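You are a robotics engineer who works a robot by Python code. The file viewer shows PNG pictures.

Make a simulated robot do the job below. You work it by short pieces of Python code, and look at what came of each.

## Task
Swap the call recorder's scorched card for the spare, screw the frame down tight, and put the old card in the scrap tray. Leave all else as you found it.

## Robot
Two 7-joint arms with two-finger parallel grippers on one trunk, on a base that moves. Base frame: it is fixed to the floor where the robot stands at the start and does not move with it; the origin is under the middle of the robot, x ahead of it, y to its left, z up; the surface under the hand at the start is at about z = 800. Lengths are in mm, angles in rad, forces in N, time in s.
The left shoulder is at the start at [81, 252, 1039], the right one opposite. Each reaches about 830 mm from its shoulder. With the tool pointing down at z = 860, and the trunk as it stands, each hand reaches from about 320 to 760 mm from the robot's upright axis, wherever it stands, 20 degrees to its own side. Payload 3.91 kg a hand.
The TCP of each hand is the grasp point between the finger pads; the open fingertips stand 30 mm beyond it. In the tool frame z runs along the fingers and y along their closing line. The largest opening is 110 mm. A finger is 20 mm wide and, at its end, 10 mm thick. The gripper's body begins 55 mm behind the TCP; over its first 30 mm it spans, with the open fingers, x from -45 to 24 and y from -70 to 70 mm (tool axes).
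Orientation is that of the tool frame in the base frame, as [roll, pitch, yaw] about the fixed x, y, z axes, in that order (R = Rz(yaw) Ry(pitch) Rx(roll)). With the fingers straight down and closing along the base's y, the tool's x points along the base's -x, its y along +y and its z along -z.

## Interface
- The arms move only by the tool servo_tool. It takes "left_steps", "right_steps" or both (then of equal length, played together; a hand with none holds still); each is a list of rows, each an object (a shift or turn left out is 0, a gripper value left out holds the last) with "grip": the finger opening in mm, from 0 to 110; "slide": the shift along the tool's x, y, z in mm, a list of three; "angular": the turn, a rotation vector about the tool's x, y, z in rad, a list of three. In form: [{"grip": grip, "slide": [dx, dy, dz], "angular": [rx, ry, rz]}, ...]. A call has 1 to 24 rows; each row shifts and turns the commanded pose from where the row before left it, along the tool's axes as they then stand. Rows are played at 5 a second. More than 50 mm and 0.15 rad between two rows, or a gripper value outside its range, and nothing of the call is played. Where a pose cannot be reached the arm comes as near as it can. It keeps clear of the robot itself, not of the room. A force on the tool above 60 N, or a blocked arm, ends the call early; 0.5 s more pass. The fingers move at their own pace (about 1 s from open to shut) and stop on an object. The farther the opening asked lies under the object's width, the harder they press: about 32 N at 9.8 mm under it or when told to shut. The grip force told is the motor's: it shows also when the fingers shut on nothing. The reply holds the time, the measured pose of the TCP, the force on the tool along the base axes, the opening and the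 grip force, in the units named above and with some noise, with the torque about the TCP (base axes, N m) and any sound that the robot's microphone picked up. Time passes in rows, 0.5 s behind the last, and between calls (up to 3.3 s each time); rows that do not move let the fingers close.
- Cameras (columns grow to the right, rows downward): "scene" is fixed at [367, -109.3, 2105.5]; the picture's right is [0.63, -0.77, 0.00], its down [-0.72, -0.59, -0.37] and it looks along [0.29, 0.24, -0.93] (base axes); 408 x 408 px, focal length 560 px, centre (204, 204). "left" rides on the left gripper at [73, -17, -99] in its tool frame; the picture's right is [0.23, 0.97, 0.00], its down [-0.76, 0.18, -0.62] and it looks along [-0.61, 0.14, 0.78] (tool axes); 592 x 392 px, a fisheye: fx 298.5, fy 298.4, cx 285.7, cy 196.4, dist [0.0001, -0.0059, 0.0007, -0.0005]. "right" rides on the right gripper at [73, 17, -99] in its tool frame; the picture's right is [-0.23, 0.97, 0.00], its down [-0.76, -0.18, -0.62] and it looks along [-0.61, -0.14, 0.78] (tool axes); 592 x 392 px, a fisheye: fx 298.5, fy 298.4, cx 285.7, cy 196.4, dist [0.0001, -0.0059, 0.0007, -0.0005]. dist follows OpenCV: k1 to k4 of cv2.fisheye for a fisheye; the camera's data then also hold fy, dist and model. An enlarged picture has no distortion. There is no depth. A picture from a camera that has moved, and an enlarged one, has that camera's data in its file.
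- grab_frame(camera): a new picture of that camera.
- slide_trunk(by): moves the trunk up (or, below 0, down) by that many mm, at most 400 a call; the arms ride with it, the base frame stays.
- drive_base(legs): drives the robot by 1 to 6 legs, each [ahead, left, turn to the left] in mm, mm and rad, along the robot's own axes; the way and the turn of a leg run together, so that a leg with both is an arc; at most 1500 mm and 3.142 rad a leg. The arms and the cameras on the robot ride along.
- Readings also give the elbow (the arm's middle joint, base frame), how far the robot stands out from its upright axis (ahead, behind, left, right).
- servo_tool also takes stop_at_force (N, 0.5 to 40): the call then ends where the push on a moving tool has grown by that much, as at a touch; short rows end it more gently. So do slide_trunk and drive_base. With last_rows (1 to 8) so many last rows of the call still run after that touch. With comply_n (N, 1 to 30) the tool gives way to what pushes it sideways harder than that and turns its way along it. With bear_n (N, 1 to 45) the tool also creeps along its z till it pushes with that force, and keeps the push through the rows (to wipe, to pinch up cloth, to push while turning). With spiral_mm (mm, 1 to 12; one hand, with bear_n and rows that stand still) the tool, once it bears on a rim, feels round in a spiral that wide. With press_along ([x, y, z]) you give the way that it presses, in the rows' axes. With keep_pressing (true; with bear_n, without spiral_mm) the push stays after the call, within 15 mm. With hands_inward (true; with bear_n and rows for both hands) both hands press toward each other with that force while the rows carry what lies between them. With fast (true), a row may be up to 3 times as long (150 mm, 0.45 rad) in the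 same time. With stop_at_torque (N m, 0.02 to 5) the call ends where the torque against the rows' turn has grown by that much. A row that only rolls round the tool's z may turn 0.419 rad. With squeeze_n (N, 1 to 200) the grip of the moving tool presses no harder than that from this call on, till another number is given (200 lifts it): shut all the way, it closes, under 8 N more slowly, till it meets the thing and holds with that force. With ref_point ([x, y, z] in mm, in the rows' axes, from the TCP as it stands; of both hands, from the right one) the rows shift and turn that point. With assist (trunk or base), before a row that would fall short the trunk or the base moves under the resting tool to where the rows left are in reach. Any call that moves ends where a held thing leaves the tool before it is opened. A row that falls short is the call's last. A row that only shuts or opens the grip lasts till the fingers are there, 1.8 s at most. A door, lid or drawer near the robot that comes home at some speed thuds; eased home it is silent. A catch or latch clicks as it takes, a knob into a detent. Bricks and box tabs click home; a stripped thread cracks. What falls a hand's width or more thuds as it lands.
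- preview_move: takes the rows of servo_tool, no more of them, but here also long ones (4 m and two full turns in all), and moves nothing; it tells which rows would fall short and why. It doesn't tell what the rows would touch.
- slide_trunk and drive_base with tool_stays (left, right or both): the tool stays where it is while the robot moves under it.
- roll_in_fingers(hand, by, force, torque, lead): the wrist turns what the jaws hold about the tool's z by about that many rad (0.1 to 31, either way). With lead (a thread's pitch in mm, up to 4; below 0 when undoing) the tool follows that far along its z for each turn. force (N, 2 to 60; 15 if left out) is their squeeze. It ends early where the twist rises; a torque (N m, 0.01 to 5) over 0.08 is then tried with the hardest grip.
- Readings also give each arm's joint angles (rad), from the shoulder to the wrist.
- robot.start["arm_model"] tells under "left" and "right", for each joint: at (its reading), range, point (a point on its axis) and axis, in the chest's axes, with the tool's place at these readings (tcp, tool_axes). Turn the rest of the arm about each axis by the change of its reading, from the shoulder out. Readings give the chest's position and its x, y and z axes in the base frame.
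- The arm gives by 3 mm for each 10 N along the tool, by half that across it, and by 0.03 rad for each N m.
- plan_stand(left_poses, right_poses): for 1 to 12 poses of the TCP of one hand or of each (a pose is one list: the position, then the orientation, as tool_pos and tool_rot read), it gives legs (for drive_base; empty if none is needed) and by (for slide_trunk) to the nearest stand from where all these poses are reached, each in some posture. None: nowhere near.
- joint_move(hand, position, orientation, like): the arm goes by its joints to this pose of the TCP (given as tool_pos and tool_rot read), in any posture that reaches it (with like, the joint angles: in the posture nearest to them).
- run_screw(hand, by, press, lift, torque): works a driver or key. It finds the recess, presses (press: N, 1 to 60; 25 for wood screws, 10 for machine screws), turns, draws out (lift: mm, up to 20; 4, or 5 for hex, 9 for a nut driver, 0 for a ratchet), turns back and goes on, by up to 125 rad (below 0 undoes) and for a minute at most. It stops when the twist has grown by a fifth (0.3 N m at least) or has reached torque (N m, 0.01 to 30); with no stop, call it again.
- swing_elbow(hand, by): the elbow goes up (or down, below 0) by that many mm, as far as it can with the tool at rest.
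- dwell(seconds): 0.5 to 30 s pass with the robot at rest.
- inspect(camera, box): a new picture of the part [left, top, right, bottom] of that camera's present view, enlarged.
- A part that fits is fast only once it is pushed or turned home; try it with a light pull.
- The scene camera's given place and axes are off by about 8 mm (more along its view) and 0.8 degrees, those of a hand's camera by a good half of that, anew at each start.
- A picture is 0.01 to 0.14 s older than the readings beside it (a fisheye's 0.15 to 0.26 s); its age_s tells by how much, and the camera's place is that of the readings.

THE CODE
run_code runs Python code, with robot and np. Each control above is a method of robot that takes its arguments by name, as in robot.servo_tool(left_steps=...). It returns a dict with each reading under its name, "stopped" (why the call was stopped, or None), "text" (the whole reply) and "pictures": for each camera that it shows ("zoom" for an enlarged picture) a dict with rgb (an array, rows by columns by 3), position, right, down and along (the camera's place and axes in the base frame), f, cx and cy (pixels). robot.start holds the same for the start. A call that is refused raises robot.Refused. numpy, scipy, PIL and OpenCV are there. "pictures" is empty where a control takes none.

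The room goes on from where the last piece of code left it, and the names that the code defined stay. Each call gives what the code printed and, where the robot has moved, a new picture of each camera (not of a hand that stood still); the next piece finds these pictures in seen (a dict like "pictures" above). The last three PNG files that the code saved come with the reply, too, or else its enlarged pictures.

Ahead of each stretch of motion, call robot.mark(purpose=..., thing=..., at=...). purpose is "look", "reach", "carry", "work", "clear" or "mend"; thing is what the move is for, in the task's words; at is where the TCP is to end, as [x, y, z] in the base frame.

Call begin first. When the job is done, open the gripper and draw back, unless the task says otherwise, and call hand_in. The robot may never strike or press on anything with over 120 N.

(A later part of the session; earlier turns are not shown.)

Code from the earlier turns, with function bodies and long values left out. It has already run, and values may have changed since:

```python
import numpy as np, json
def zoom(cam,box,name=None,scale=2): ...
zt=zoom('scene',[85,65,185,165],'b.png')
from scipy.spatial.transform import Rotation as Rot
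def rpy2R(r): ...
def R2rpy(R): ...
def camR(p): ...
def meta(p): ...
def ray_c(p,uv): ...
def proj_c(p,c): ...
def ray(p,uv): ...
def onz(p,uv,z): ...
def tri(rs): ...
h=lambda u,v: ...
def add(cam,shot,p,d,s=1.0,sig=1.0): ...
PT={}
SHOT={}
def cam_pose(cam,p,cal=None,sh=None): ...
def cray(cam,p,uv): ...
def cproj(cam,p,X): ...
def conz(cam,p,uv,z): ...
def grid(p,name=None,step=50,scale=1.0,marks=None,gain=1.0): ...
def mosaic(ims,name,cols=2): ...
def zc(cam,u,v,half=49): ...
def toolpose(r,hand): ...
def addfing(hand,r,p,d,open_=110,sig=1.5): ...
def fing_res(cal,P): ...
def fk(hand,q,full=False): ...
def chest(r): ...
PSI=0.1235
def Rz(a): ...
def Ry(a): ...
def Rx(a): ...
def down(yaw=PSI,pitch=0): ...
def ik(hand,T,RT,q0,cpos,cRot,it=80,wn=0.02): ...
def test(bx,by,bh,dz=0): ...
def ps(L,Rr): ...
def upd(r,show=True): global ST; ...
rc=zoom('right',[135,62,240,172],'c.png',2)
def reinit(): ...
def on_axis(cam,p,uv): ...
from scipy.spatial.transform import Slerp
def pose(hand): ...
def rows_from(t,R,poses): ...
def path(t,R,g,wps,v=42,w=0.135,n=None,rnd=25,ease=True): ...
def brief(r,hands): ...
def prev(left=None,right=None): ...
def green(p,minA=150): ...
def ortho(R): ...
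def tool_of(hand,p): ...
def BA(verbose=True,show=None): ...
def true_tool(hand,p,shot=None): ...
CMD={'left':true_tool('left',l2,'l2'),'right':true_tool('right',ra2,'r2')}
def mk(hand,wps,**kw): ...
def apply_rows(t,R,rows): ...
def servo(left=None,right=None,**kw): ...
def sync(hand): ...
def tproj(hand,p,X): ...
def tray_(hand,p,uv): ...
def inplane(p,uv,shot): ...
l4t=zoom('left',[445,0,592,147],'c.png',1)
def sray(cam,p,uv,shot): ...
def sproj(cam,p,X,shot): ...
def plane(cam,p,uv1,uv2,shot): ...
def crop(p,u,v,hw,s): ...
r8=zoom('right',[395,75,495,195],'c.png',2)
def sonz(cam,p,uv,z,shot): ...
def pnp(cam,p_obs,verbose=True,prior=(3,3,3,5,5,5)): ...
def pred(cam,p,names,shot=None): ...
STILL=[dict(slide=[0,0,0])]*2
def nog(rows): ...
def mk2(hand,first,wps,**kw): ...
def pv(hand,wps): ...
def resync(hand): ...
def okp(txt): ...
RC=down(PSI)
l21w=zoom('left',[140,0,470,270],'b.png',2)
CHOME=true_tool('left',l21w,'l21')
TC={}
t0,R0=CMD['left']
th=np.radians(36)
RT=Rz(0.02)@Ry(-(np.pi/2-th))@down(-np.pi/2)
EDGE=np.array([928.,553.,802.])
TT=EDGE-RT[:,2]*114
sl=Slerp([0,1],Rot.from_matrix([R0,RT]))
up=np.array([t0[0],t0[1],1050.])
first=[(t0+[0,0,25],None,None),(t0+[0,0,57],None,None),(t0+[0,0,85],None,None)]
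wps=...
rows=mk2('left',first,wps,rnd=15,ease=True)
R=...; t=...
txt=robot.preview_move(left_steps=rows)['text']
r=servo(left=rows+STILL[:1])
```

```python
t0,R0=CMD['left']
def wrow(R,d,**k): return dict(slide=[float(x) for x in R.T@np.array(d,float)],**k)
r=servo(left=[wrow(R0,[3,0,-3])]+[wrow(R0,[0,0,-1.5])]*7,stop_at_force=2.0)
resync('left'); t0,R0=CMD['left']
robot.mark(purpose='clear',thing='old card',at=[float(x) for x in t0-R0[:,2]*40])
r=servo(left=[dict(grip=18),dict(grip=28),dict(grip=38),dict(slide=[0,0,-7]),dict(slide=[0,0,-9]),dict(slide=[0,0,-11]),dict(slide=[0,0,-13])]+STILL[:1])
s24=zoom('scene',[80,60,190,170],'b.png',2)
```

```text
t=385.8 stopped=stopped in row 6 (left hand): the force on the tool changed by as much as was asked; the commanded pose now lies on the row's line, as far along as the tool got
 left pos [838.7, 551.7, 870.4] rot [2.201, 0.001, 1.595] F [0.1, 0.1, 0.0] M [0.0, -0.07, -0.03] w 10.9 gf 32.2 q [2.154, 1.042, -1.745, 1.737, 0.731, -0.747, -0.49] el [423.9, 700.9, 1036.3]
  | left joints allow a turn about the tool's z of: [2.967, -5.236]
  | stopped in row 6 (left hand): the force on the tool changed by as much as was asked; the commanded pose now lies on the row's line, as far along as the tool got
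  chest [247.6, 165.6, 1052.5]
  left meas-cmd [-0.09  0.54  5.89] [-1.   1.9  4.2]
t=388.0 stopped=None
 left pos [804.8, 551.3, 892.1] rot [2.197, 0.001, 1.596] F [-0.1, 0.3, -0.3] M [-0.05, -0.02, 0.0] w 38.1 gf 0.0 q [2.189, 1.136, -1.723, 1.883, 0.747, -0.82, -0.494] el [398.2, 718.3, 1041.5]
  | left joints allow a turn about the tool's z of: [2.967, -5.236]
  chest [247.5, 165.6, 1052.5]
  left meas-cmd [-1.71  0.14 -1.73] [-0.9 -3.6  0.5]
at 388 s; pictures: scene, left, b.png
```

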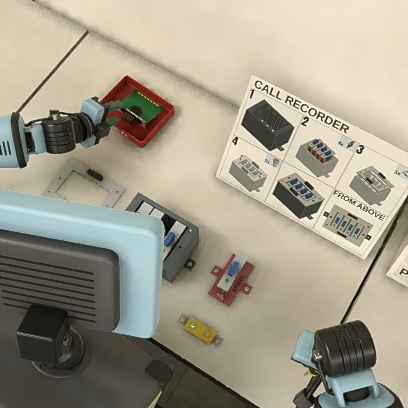

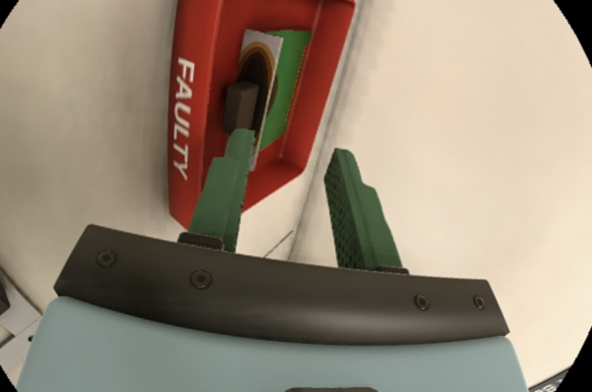

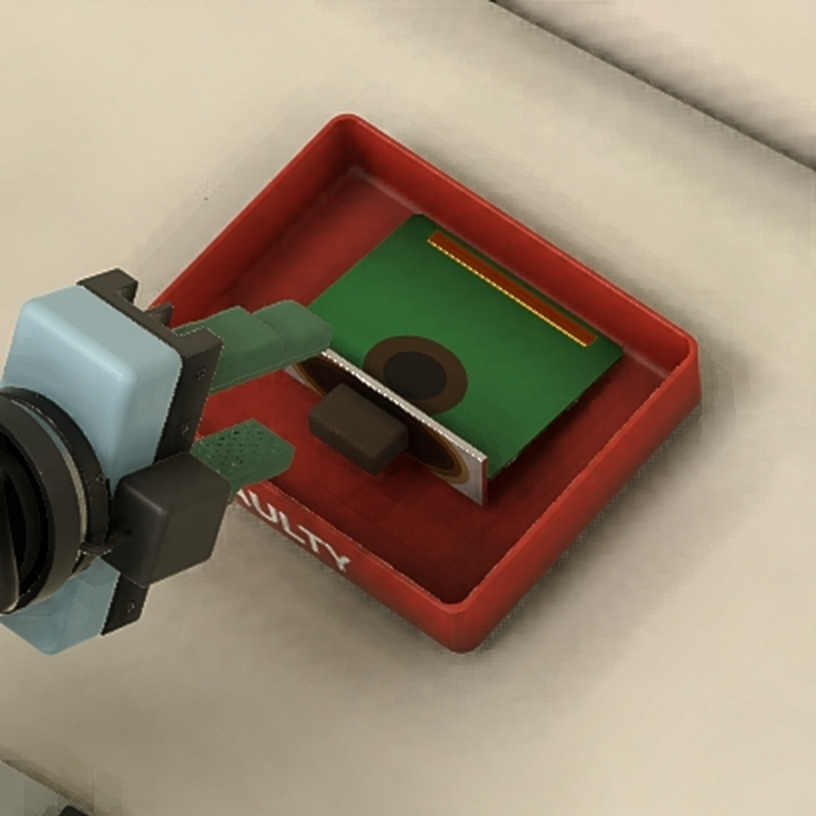

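```python
s25=zoom('scene',[130,195,198,263],'c.png',2)
t0,R0=CMD['left']; sl=Slerp([0,1],Rot.from_matrix([R0,RC])); KS=PT['ksp'].copy()
tgt=np.array([KS[0],KS[1],941.])
wps=[(np.array([745,490,965.]),sl(0.3).as_matrix(),34),(np.array([690,300,990.]),sl(0.75).as_matrix(),30),(np.array([680,110,975.]),RC,28),(tgt,RC,28)]
rows=mk('left',wps,rnd=25)+STILL
t,R=CMD['left']
for row in rows: t,R=apply_rows(t,R,[row]); print((t+R@[0,0,31]).round(),(t+R@[0,-70,-55]).round())
txt=robot.preview_move(left_steps=rows)['text']; print(len(rows),txt)
if okp(txt):
    robot.mark(purpose='reach',thing='spare card',at=[float(KS[0]),float(KS[1]),918.])
    r=servo(left=rows)
    l26=zoom('left',[205,15,385,215],'a.png',2)
```

```text
[823. 544. 885.] [712. 534. 882.]
[807. 532. 900.] [698. 510. 903.]
[792. 519. 915.] [686. 487. 925.]
[776. 506. 930.] [675. 463. 947.]
[762. 488. 941.] [667. 436. 965.]
[751. 461. 945.] [664. 401. 976.]
[741. 432. 947.] [662. 365. 986.]
[731. 403. 950.] [661. 331. 996.]
[720. 374. 953.] [ 660.  297. 1006.]
[710. 344. 956.] [ 661.  265. 1016.]
[700. 314. 959.] [ 662.  233. 1025.]
[694. 277. 958.] [ 666.  197. 1029.]
[690. 237. 954.] [ 671.  158. 1030.]
[687. 196. 951.] [ 677.  119. 1030.]
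[684. 155. 948.] [ 683.   82. 1030.]
[681. 116. 942.] [ 688.   46. 1027.]
[680.  83. 921.] [ 688.   13. 1007.]
[679.  69. 910.] [688.  -1. 996.]
[679.  69. 910.] [688.  -1. 996.]
[679.  69. 910.] [688.  -1. 996.]
20 every row is in reach
t=392.1 stopped=None
 left pos [677.6, 68.5, 940.3] rot [-3.141, 0.002, -3.024] F [-0.5, 0.8, 0.1] M [0.03, 0.01, -0.01] w 28.8 gf 0.0 q [2.321, -0.159, -1.504, 1.21, 1.709, -1.663, 1.435] el [570.8, 358.2, 1096.7]
  | left_mean force: [0.46, -0.62, -0.48]
  | right_mean force: [-0.08, -0.19, -0.76]
  | left joints allow a turn about the tool's z of: [4.363, -1.571]
  chest [247.3, 165.5, 1051.5]
  left meas-cmd [-1.8  -0.36 -0.7 ] [-0.3 -2.1 -5.9]
at 392 s; pictures: scene, left, c.png, a.png
```

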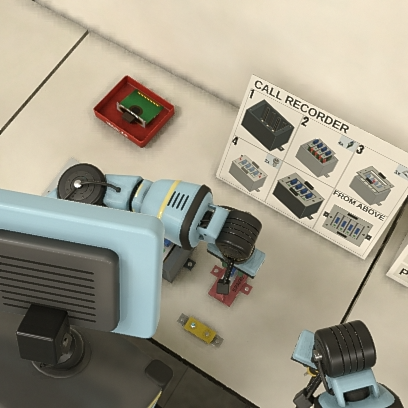

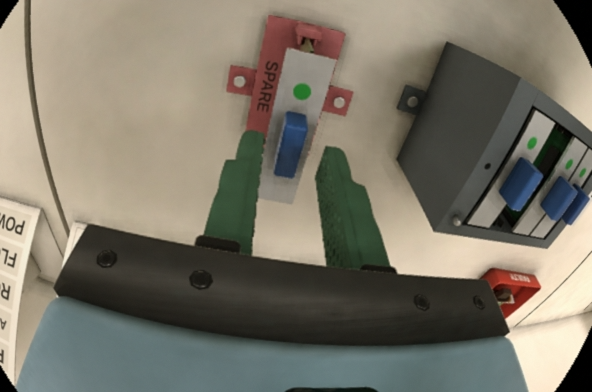

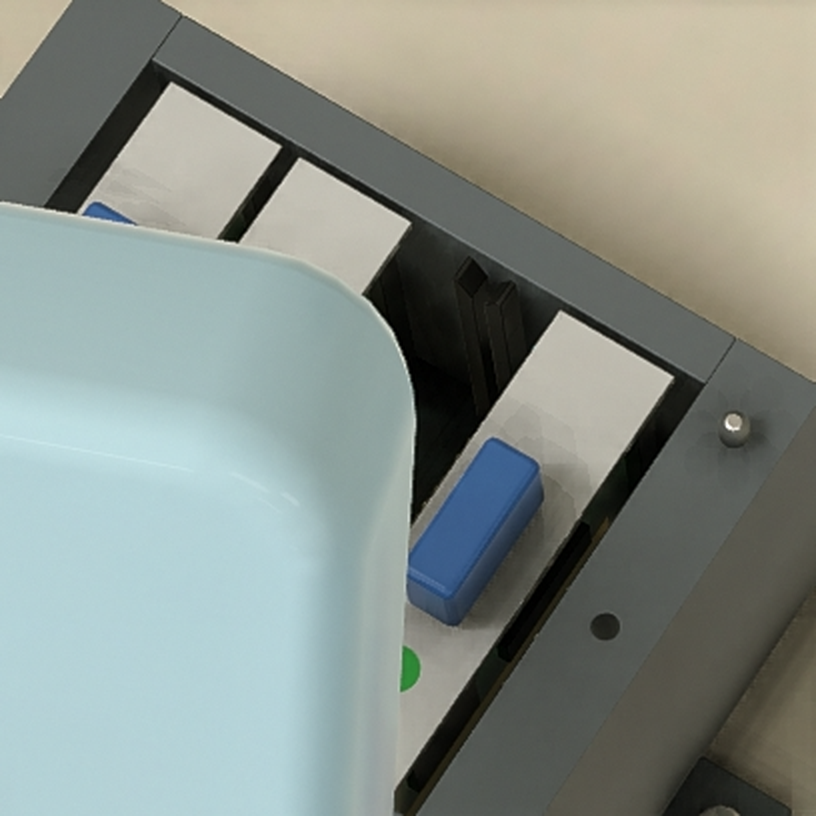

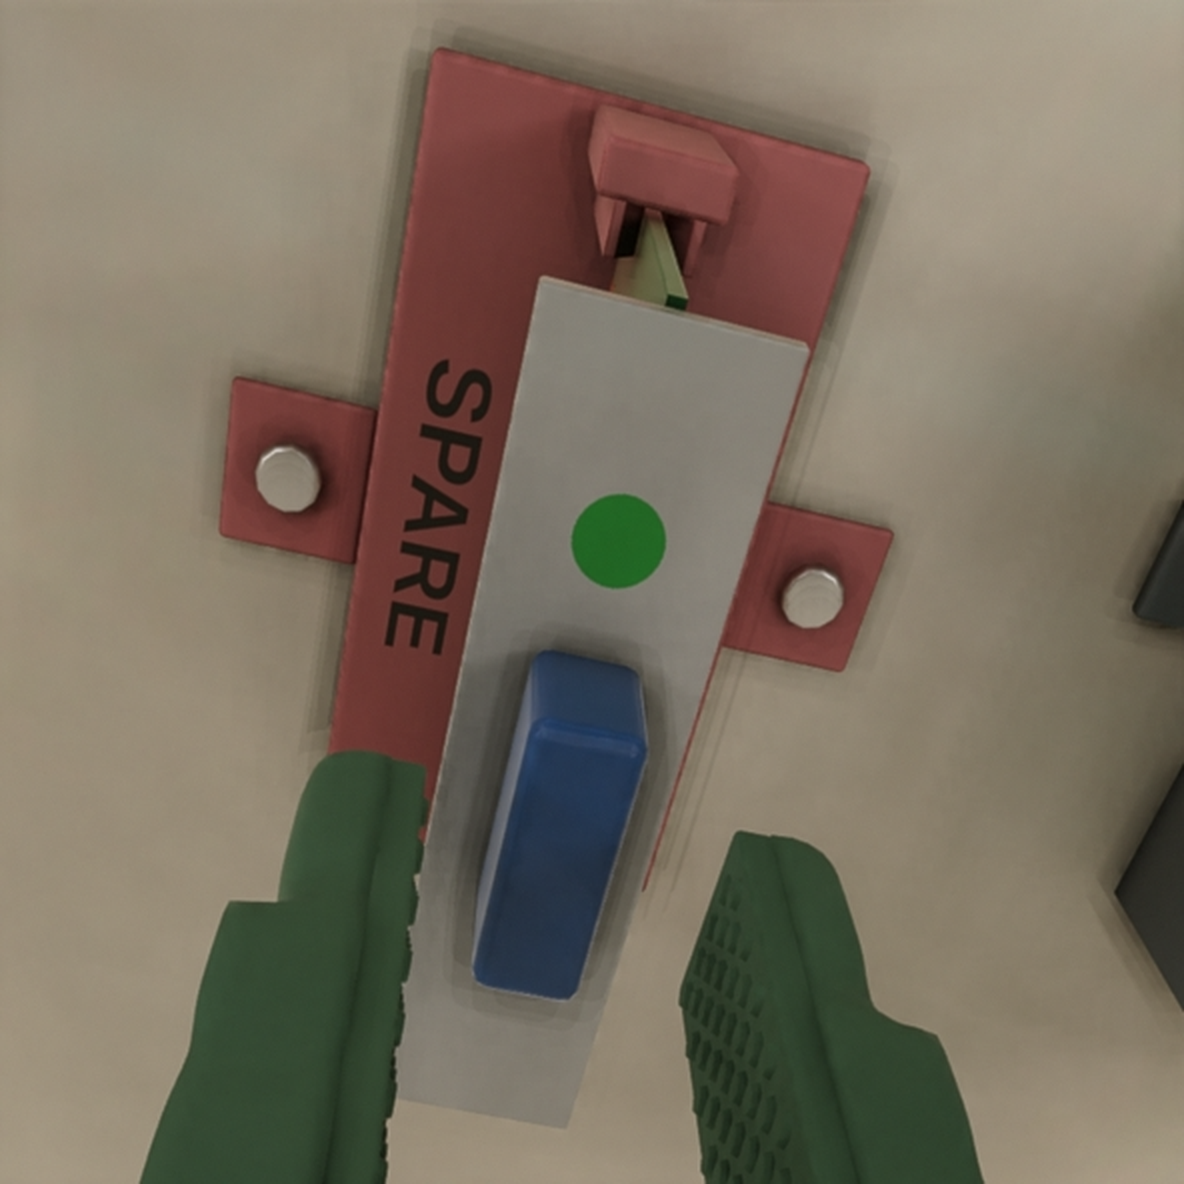

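```python
add('left','l26',l26,dict(spdot=(619,541),spNR=(540,279),spNL=(808,348),spFL=(567,1129),spbR=(287,479),spbL=(812,599)),2,1.0)
BA(show=['ksp','spdot','spNL','spNR','spFL','spFR']); print(SHOT['l26'])
tl,Rl=true_tool('left',l26,'l26'); print(tl,R2rpy(Rl).round(4).tolist(),CMD['left'][0])
SC=np.mean([PT[n] for n in ('spNL','spNR','spFL','spFR')],0); e=(PT['spFL']+PT['spFR']-PT['spNL']-PT['spNR']); print(SC,np.arctan2(e[1],e[0]))
cs=np.array([sonz('left',l26,h(*uv),903.3,'l26') for uv in [(531,718),(648,740),(576,1001),(471,984)]]); print(cs.mean(0))
CMD['left']=((tl+CMD['left'][0])/2,ortho(Rl+CMD['left'][1]))
SG=np.array([SC[0],SC[1],SC[2]+32.7])
r=servo(left=mk('left',[(SG,RC,22)],n=3)+[dict(grip=0)]+STILL)
l27w=zoom('left',[140,0,470,270],'b.png',2)
```

```text
cost 144.2 n 306
scene [ 2.02 -5.68  9.12 15.57 -4.81  8.96] +- [2.22 2.34 1.29 1.82 1.73 1.05]
left [-2.3  -1.87  1.12  1.21 -3.31  4.5 ] +- [0.2  0.21 0.3  1.18 1.14 1.05]
right [ 2.55  0.69  4.96 -0.5   2.46  2.52] +- [0.26 0.26 0.34 1.31 1.23 1.08]
ksp [679.54  68.85 904.34] [0.5  0.47 0.73]
spdot [652.31  65.66 884.83] [0.34 0.3  0.46]
spNL [629.73  75.83 884.65] [0.32 0.3  0.47]
spNR [632.76  50.22 884.51] [0.34 0.31 0.48]
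spFL [726.74  87.71 884.84] [0.41 0.35 0.48]
spFR [729.47  62.46 884.7 ] [0.42 0.36 0.48]
outl right r0 spNR [0.01 3.56]
[ 0.37 -0.57 -0.21  0.58  0.56  0.57]
[677.9   68.42 940.06] [-3.1414, 0.0009, -3.0235] [679.4   68.86 941.  ]
[679.68  69.05 884.67] 0.12385507963281302
[679.97  68.75 903.3 ]
t=394.0 stopped=None
 left pos [676.0, 70.0, 918.3] rot [-3.141, 0.003, -3.024] F [0.3, -0.5, -0.3] M [0.02, -0.02, 0.0] w 11.1 gf 32.0 q [2.281, -0.148, -1.525, 1.241, 1.679, -1.634, 1.449] el [576.3, 356.9, 1084.7]
  | left_mean force: [-0.03, -0.15, 0.88]
  | right_mean force: [-0.15, 0.09, -0.87]
  | left joints allow a turn about the tool's z of: [4.363, -1.571]
  chest [247.3, 165.5, 1051.4]
  left meas-cmd [-3.68  0.95  0.93] [-0.2 -3.  -5.9]
at 394 s; pictures: scene, left, b.png
```

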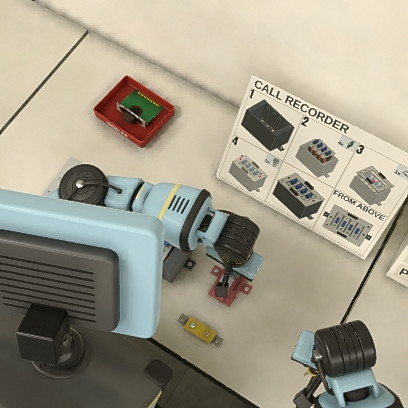

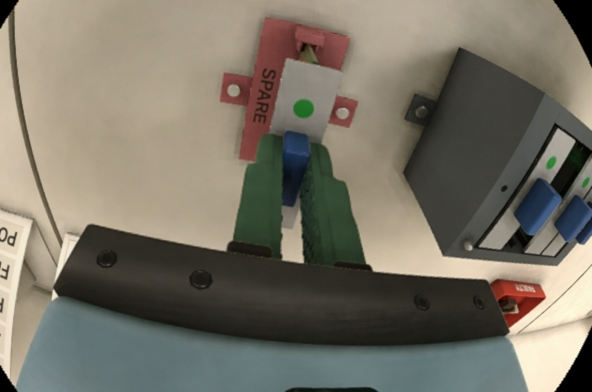

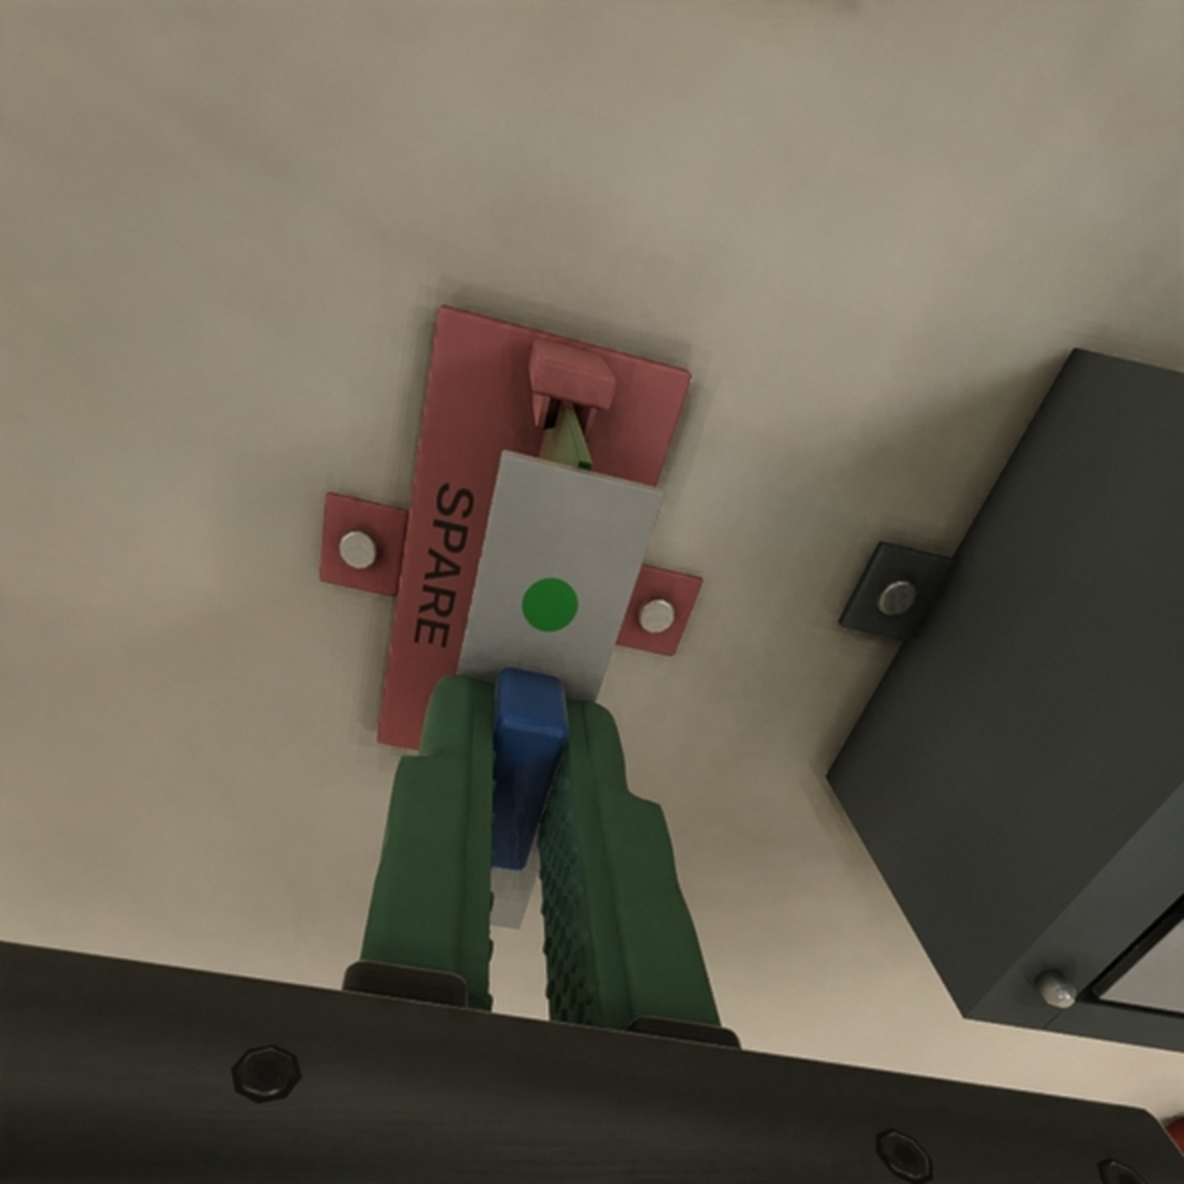

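```python
SHOT['l27']=pnp('left',[(l27w,dict(spbR=(357,549),spbL=(657,617),tabR=(897,599),spdot=(550,604),spNR=(504,452),spNL=(662,491),spFL=(518,929),cFR=(965,1017)),2)],prior=(1.5,1.5,1.5,2,2,2))
tl,Rl=true_tool('left',l27w,'l27'); print(tl,R2rpy(Rl).round(4).tolist())
CLOC=Rl.T@(SC-tl); print('card centre in tool',CLOC)
def tonz(hand,p,uv,z):
    o,d=tray_(hand,p,uv); return o+d*(z-o[2])/d[2]
for nm,p,uvs in (('old',l21w,[(506,443),(668,485),(521,924)]),('new',l27w,[(504,452),(662,491),(518,929)])): print(nm,[tonz('left',p,h(*uv),32.7) for uv in uvs])
SLOT=np.r_[(PT['k2'][:2]+PT['k4'][:2])/2,PT['dot4'][2]]; print('slot',SLOT,'old card centre in tool',CHOME[1].T@(SLOT-CHOME[0]))
CMD['left']=(tl,ortho(Rl+pose('left')[1])); t0,R0=CMD['left']
RCI=RC@(RC.T@Rl)  # keeps the card as upright as it stood
tgt=SLOT+[0,0,90]-RCI@CLOC; print(tgt)
rows=mk2('left',[(t0+[0,0,10],None,None),(t0+[0,0,32],None,None)],[(t0+[0,0,55],None,None),(np.array([662,140,1042.]),RCI,None),(np.array([tgt[0],tgt[1],1052.]),RCI,None),(tgt,RCI,None)],rnd=15,v=38)+STILL
t,R=CMD['left']
for row in rows: t,R=apply_rows(t,R,[row]); print((t+R@[0,0,114]).round(),end=' ')
txt=robot.preview_move(left_steps=rows)['text']; print(len(rows),txt)
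```

```text
pnp [-0.51  0.52 -0.27 -0.67  1.97 -0.15] +- [0.31 0.36 0.45 1.73 1.63 1.6 ] res [ 1.6  0.4  0.2 -0.3 -0.1  0.4 -0.8 -0.3 -1.  -0.1  0.3  0.7 -0.6 -0.9  1.4  0.1]
[676.95  68.79 917.9 ] [-3.141, 0.0023, -3.0215]
card centre in tool [-2.66 -0.05 33.23]
old [array([ 47.61, -12.83,  32.7 ]), array([47.43, 13.  , 32.7 ]), array([-49.93,  13.41,  32.7 ])]
new [array([ 46.33, -12.85,  32.7 ]), array([46.39, 12.4 , 32.7 ]), array([-51.66,  13.12,  32.7 ])]
slot [636.81 251.36 898.  ] old card centre in tool [-0.92  0.13 32.68]
[ 634.09  251.1  1021.22]
[677.  69. 814.] [677.  69. 836.] [677.  71. 855.] [673.  90. 880.] [668. 114. 903.] [662. 139. 924.] [655. 169. 931.] [647. 202. 934.] [639. 234. 936.] [634. 251. 922.] [634. 251. 907.] [634. 251. 907.] [634. 251. 907.] 13 every row is in reach
at 394 s; pictures: scene
```

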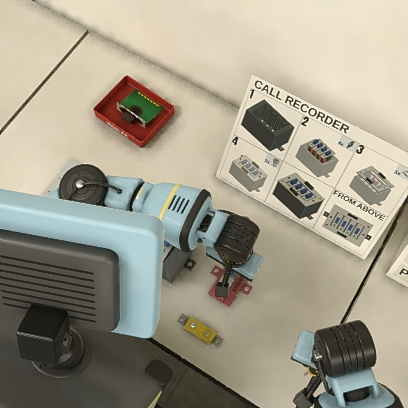

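```python
robot.mark(purpose='carry',thing='spare card',at=[float(tgt[0]),float(tgt[1]),931.])
r=servo(left=rows)
l28=zoom('left',[250,0,350,100],'a.png',2)
l28w=zoom('left',[195,0,425,200],'b.png',2)
r28=zoom('right',[505,105,592,215],'c.png',2)
```

```text
t=396.8 stopped=None
 left pos [635.0, 253.0, 1020.4] rot [-3.141, 0.003, -3.024] F [-0.7, 0.4, -0.9] M [0.0, -0.02, 0.01] w 11.1 gf 31.7 q [2.45, 0.396, -1.415, 1.766, 1.894, -1.772, 1.477] el [545.1, 537.1, 1138.4]
  | left_mean force: [-0.19, 0.2, -1.16]
  | right_mean force: [0.16, -0.16, -1.01]
  | left joints allow a turn about the tool's z of: [4.538, -1.571]
  chest [247.3, 165.5, 1051.3]
  left meas-cmd [ 0.91  1.9  -0.82] [ 0.1 -0.7 -2.5]
at 397 s; pictures: scene, left, a.png, b.png, c.png
```

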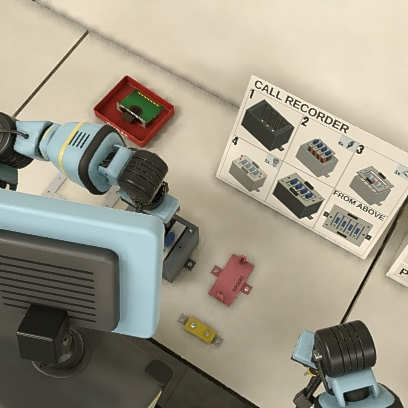

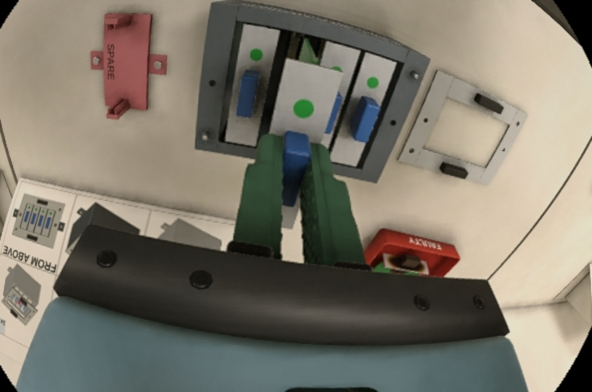

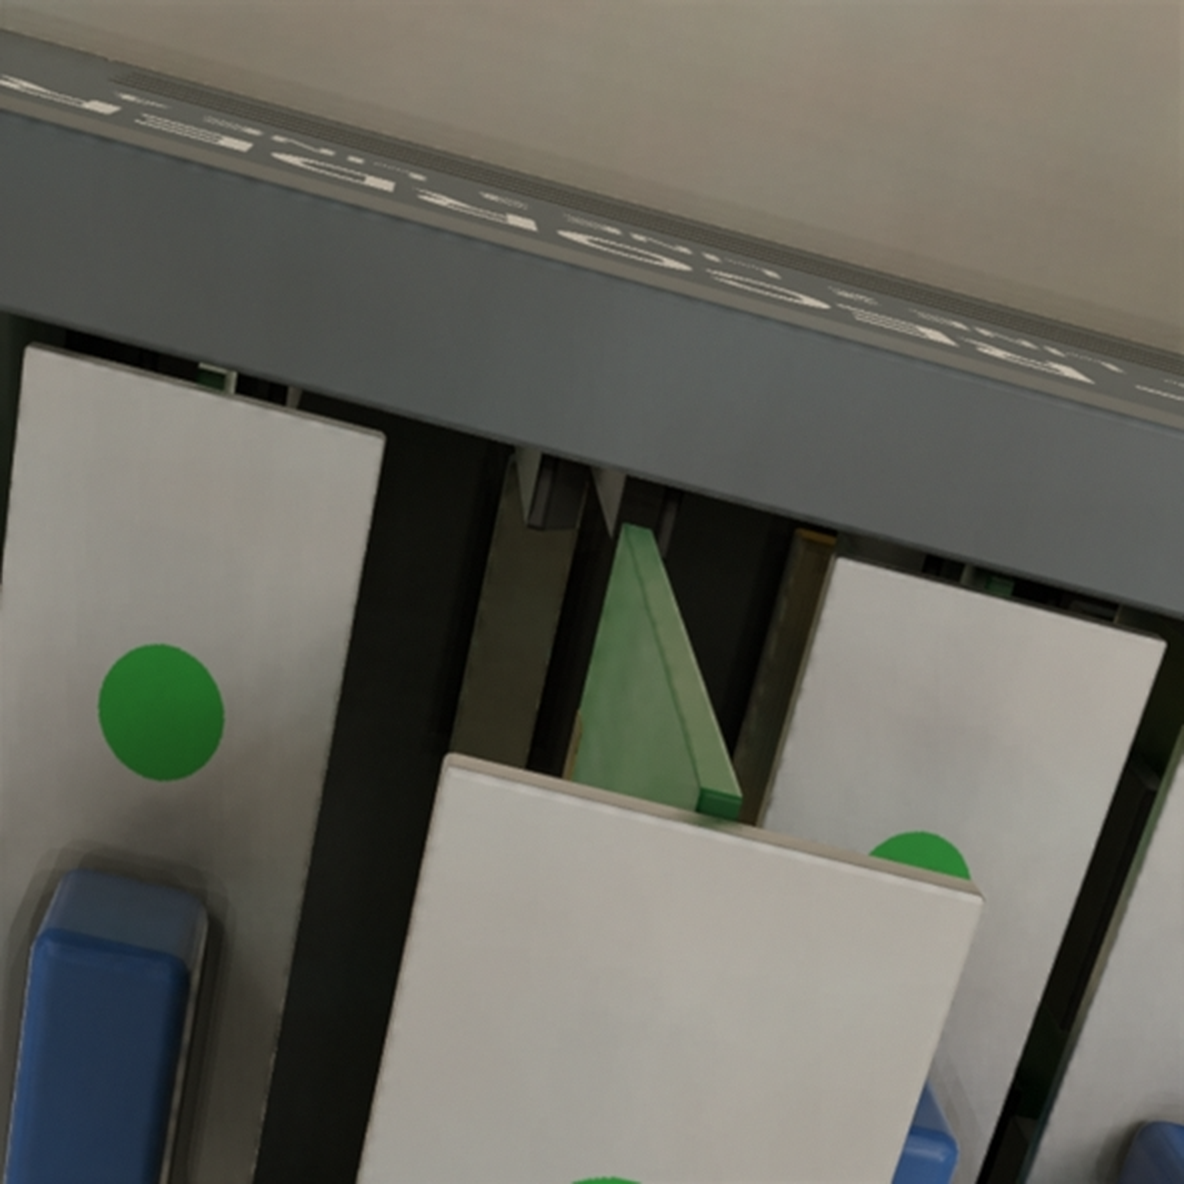

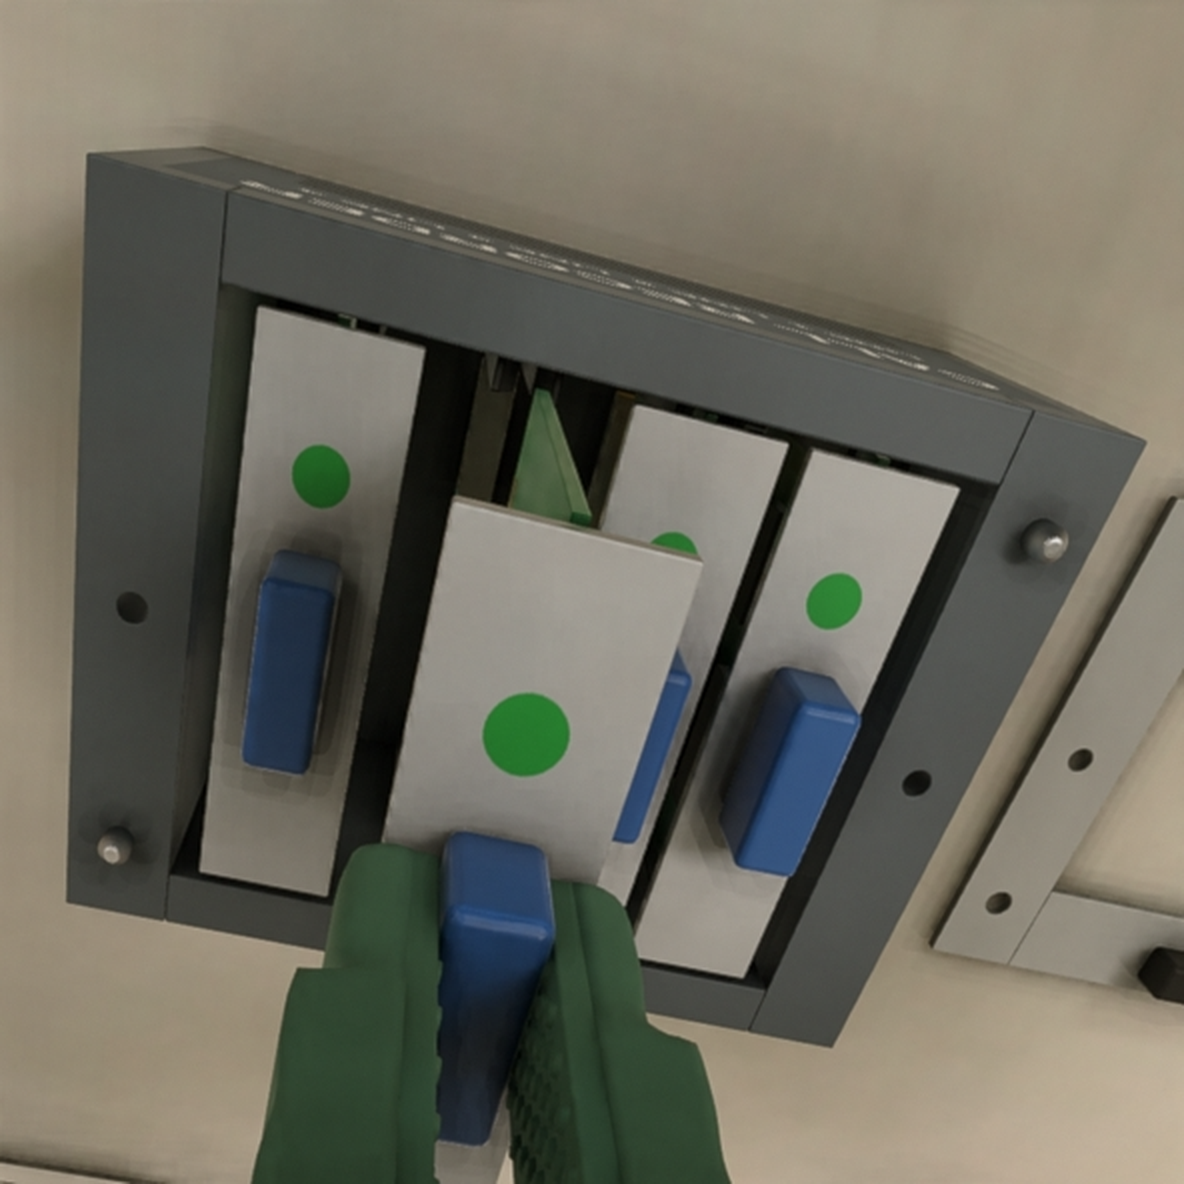

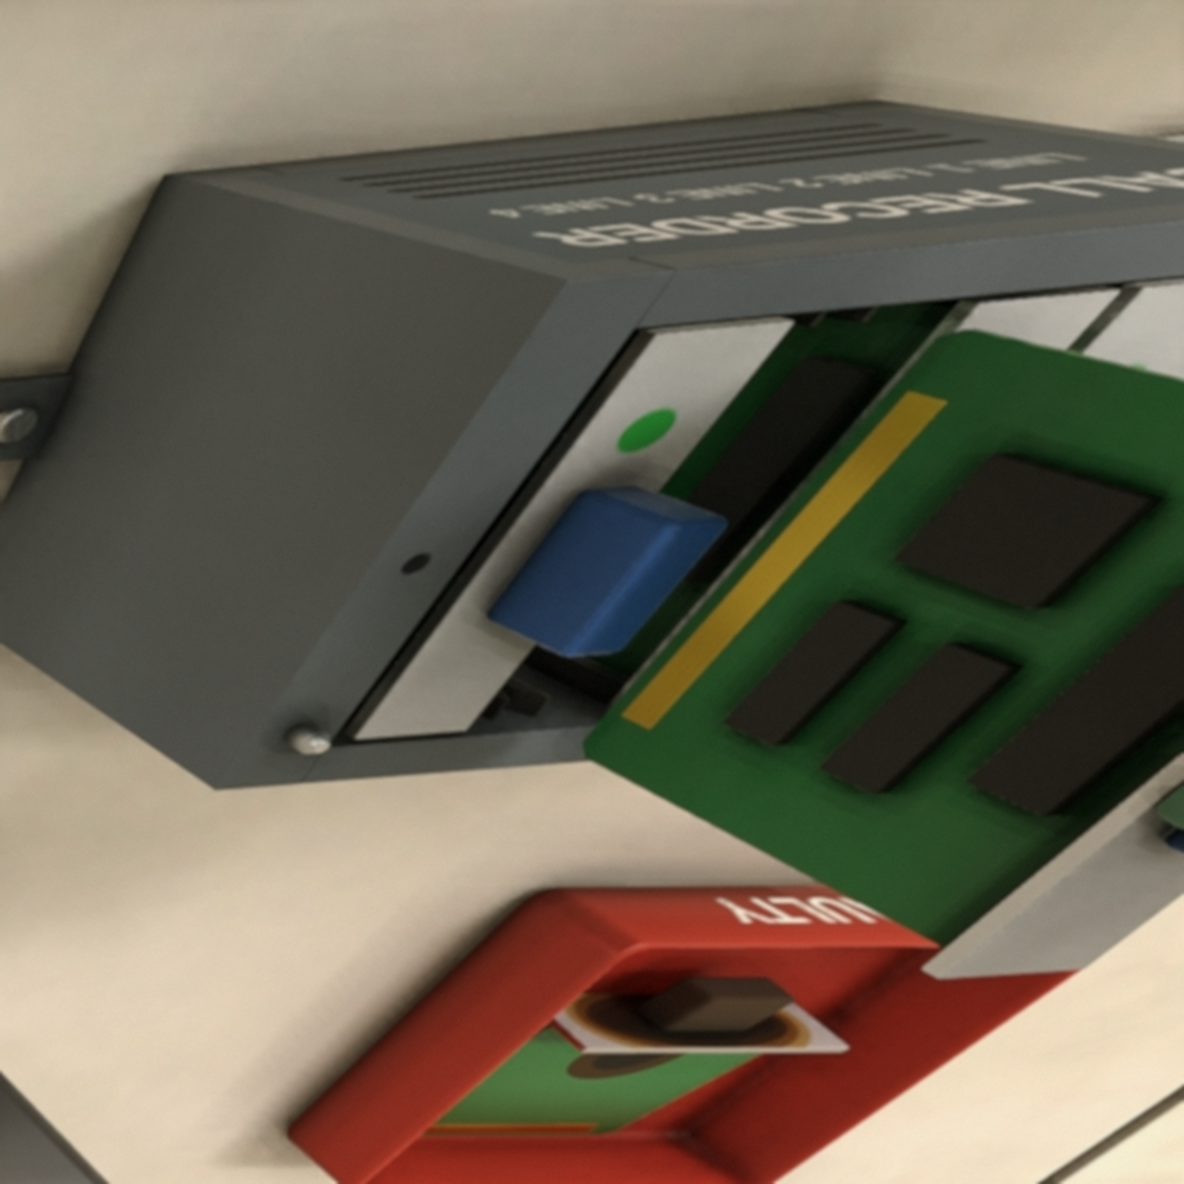

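```python
add('left','l28',l28w,dict(dot4=(321,476),dot1=(834,601),cNR=(87,153),cNL=(1146,442),cFR=(66,901),cFL=(833,1048),thR=(132,607),thL=(917,783),p4NR=(258,308),p4NL=(425,348),p2NR=(636,406),p2NL=(788,444),p1NR=(813,450),p1NL=(959,489),p4FR=(200,871),p1FL=(742,977),k4=(287,677)),2,1.0)
BA(False); print(SHOT['l28'])
tl,Rl=true_tool('left',l28,'l28'); print(tl,R2rpy(Rl).round(4).tolist(),CMD['left'][0])
def rec(X): return Rz(PSI).T@(np.array(X)-np.r_[SLOT[:2],0])
print('plate centre',rec(tl+Rl@CLOC))
e_top=tonz('left',l28,h(720,792),34.5); e_bot=tonz('left',l28,h(638,527),111)
print('tool frame',e_top,e_bot); print('rec frame',rec(tl+Rl@e_top),rec(tl+Rl@e_bot))
for z in (888,893): print('rails',[rec(sonz('left',l28,h(*uv),z,'l28')) for uv in [(530,527),(612,535),(540,458),(625,478),(516,452),(590,468)]])
for n,uv in dict(pcb4=(212,378),pcb2=(996,587)).items(): print(n,rec(sonz('left',l28,h(*uv),896,'l28')))
SHOT['r28']=pnp('right',[(r28,dict(dot4=(647,430),thR=(416,563),cFR=(216,789),p4NL=(796,321),p2NL=(1122,288),p2NR=(976,302)),2)],prior=(1,1,1,2,2,2))
def card_plane(uv):
    o,d=sray('right',r28,h(*uv),'r28'); n=Rl[:,1]; p=tl+Rl@[0,-0.8,0]; return o+d*((p-o)@n)/(d@n)
for uv in [(907,392),(622,714),(584,755),(940,945),(968,329)]: X=card_plane(uv); print(uv,rec(X),Rl.T@(X-tl))
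```

```text
[-0.04  0.09  0.69 -0.22 -0.12 -0.19]
[ 635.29  251.69 1020.2 ] [-3.1389, 0.003, -3.0235] [ 634.09  251.1  1021.22]
plate centre [  1.29   0.36 986.98]
tool frame [47.41 -0.22 34.5 ] [ 47.38   0.58 111.  ]
rec frame [-48.78   0.45 985.55] [-48.52   1.05 909.05]
rails [array([-44.02,  -5.05, 888.  ]), array([-44.87,   1.21, 888.  ]), array([-48.59,  -5.4 , 888.  ]), array([-48.73,   1.2 , 888.  ]), array([-48.58,  -7.26, 888.  ]), array([-48.78,  -1.55, 888.  ])]
rails [array([-44.7 ,  -5.34, 893.  ]), array([-45.53,   0.78, 893.  ]), array([-49.17,  -5.68, 893.  ]), array([-49.31,   0.77, 893.  ]), array([-49.15,  -7.5 , 893.  ]), array([-49.36,  -1.92, 893.  ])]
pcb4 [-49.18 -29.97 896.  ]
pcb2 [-48.9   29.41 896.  ]
pnp [ 0.68  0.16  0.79 -1.35 -1.14  0.42] +- [0.72 0.71 0.77 1.63 1.36 1.44] res [-0.6 -0.6  0.6  0.   1.2 -0.3 -0.6 -0.7 -1.1  0.7  1.2  0.8]
(907, 392) [-36.51  -0.39 910.29] [ 35.36  -0.8  109.8 ]
(622, 714) [ 38.89  -0.8  910.42] [-40.04  -0.8  109.9 ]
(584, 755) [ 50.61  -0.86 910.17] [-51.75  -0.8  110.19]
(940, 945) [ 51.02  -0.68 978.65] [-52.38  -0.8   41.71]
(968, 329) [-48.91  -0.33 910.93] [ 47.76  -0.8  109.12]
at 397 s; pictures: none, as the robot has not moved
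```

```python
Rt=Rz(PSI)@Rx(-0.005)@Rz(-PSI)@Rz(PSI-(R2rpy(Rl)[2]+np.pi))@Rl
tin=np.r_[SLOT[:2],0]+Rz(PSI)@[0.2,0.1,0]+[0,0,980.]-Rt@CLOC; print(tin,R2rpy(Rt))
CMD['left']=(tl*0.7+CMD['left'][0]*0.3,Rl)
t0,R0=CMD['left']
poses=[(tin,Rt,None)]+[(tin-[0,0,5*k],Rt,None) for k in range(1,16)]+[(tin-[0,0,75+2.0*k],Rt,None) for k in range(1,5)]
robot.mark(purpose='work',thing='spare card into the slot',at=[float(tin[0]),float(tin[1]),931.])
r=servo(left=rows_from(t0,R0,poses),stop_at_force=7)
l29w=zoom('left',[140,0,470,270],'b.png',2)
```

```text
[ 634.22  251.45 1013.22] [-3.13  0.   -3.02]
t=401.1 stopped=None
 left pos [633.6, 251.4, 931.4] rot [-3.138, 0.001, -3.015] F [0.2, 0.4, 2.1] M [0.06, -0.07, -0.05] w 11.1 gf 31.9 q [2.321, 0.426, -1.522, 1.874, 1.752, -1.632, 1.518] el [550.0, 545.7, 1093.5]
  | left joints allow a turn about the tool's z of: [4.538, -1.745]
  chest [247.2, 165.6, 1051.7]
  left meas-cmd [-0.62 -0.05  1.18] [3.8 2.5 3.1]
at 401 s; pictures: scene, left, b.png
```

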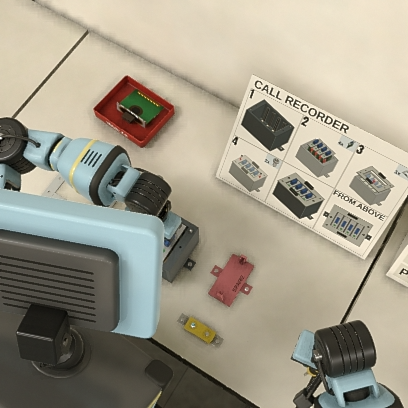

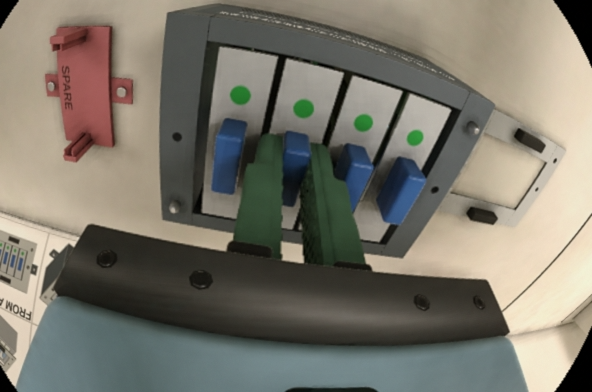

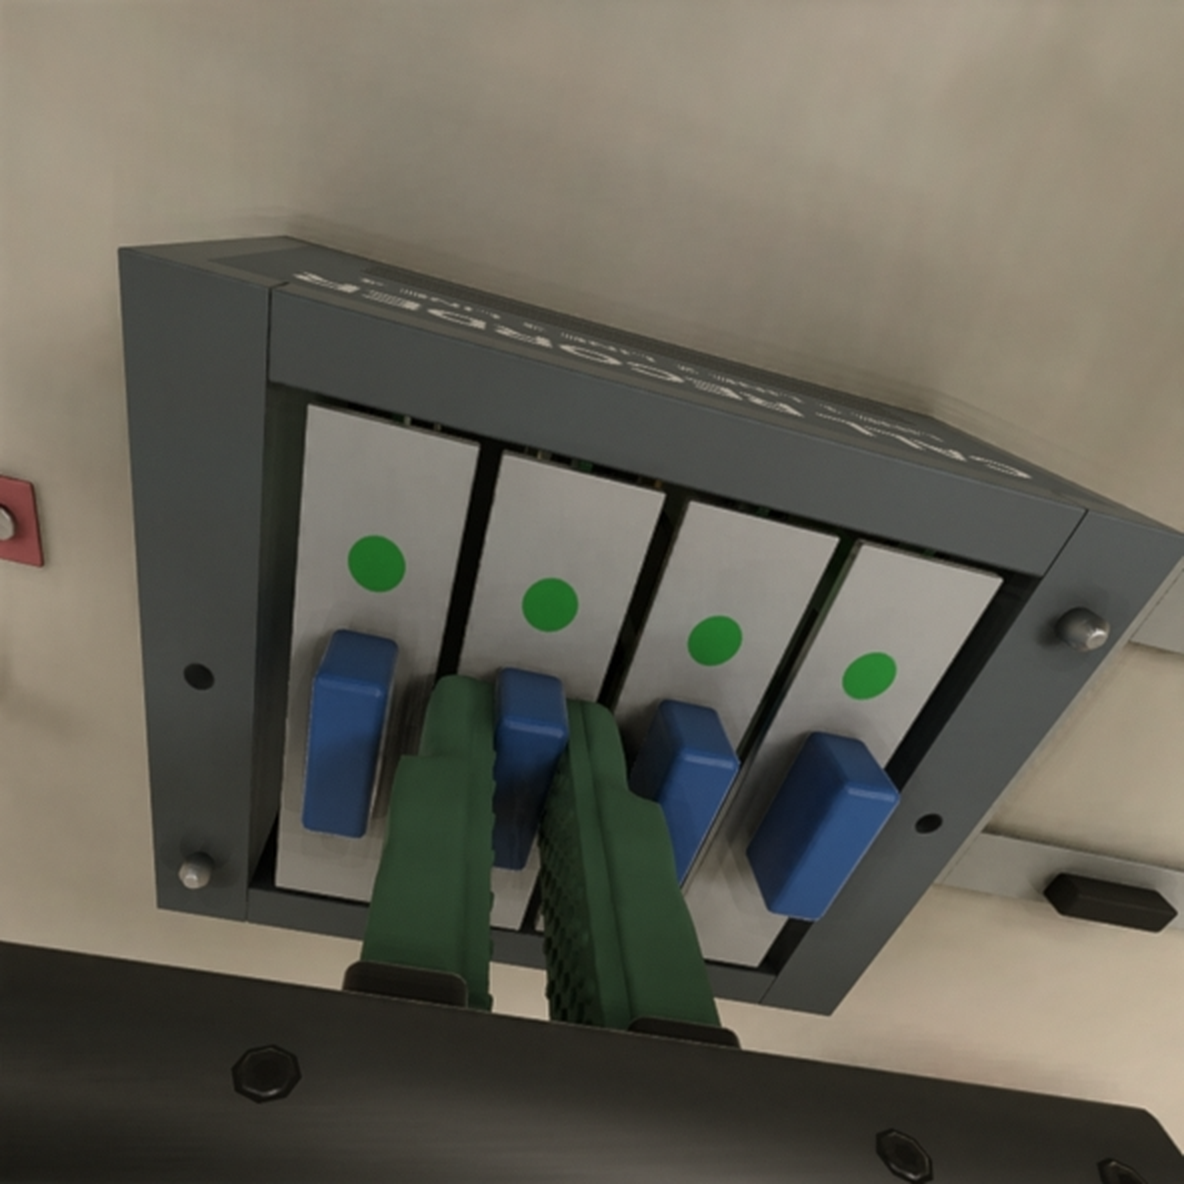

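```python
r=servo(left=[dict(slide=[0,0,1.2])]*9+STILL,stop_at_force=24)
l30w=zoom('left',[140,0,470,270]); l30=zoom('left',[225,15,385,175],'a.png',2)
```

```text
t=403.6 stopped=None
 left pos [634.2, 250.4, 930.0] rot [-3.136, 0.004, -3.015] F [2.9, 3.6, 24.1] M [0.18, 0.08, -0.04] w 11.1 gf 31.8 q [2.316, 0.426, -1.522, 1.873, 1.744, -1.632, 1.518] el [552.8, 547.2, 1095.5]
  | left_mean force: [2.55, 2.88, 24.05]
  | right_mean force: [0.69, 0.08, -0.96]
  | left joints allow a turn about the tool's z of: [4.538, -1.745]
  | heard: snap
  chest [246.4, 165.4, 1053.8]
  left meas-cmd [-0.06 -0.97 10.58] [ 2.2 -0.7  3.1]
at 404 s; pictures: scene, a.png
```

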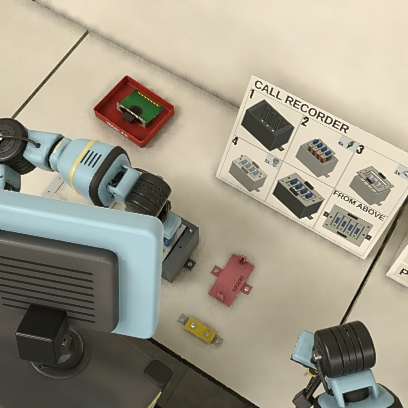

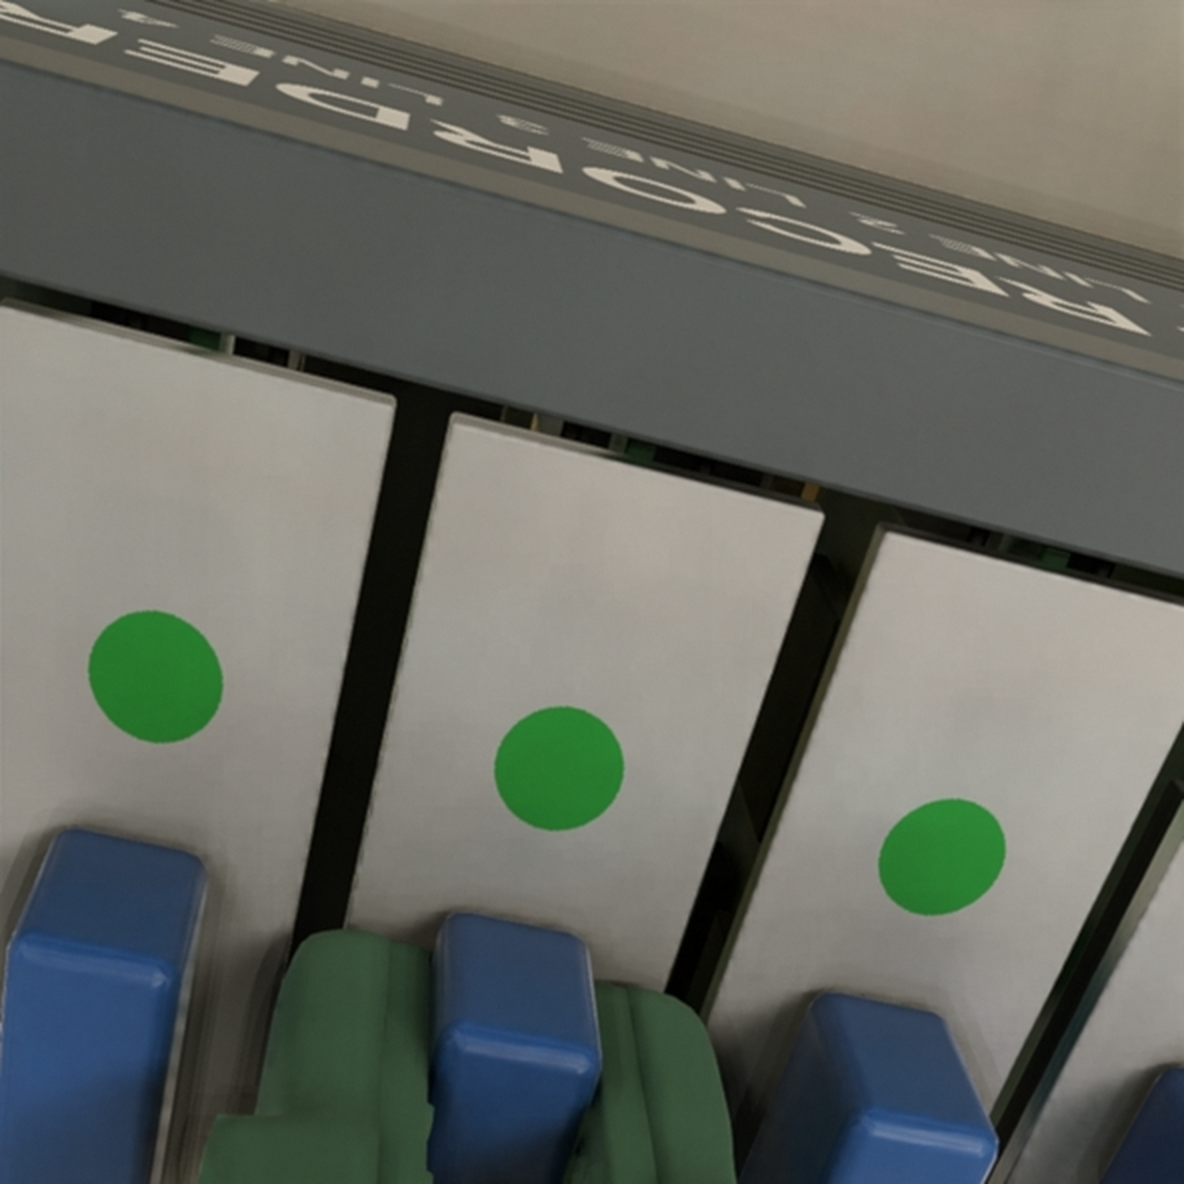

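```python
r=servo(left=[dict(slide=[0,0,-5]),dict(slide=[0,0,-4.5]),dict(slide=[0,0,-2.3])]+STILL)
```

```text
t=404.6 stopped=None
 left pos [634.2, 250.4, 930.1] rot [-3.138, 0.004, -3.015] F [2.6, 1.8, -1.7] M [0.05, -0.18, 0.01] w 11.1 gf 31.7 q [2.316, 0.426, -1.52, 1.878, 1.745, -1.634, 1.524] el [552.8, 547.2, 1095.5]
  | left_mean force: [2.37, 1.57, -2.36]
  | right_mean force: [-0.17, -0.35, -0.69]
  | left joints allow a turn about the tool's z of: [4.538, -1.745]
  chest [247.0, 165.2, 1053.3]
  left meas-cmd [-0.02 -1.05 -1.12] [ 4.2 -0.4  3.1]
at 405 s; pictures: scene
```

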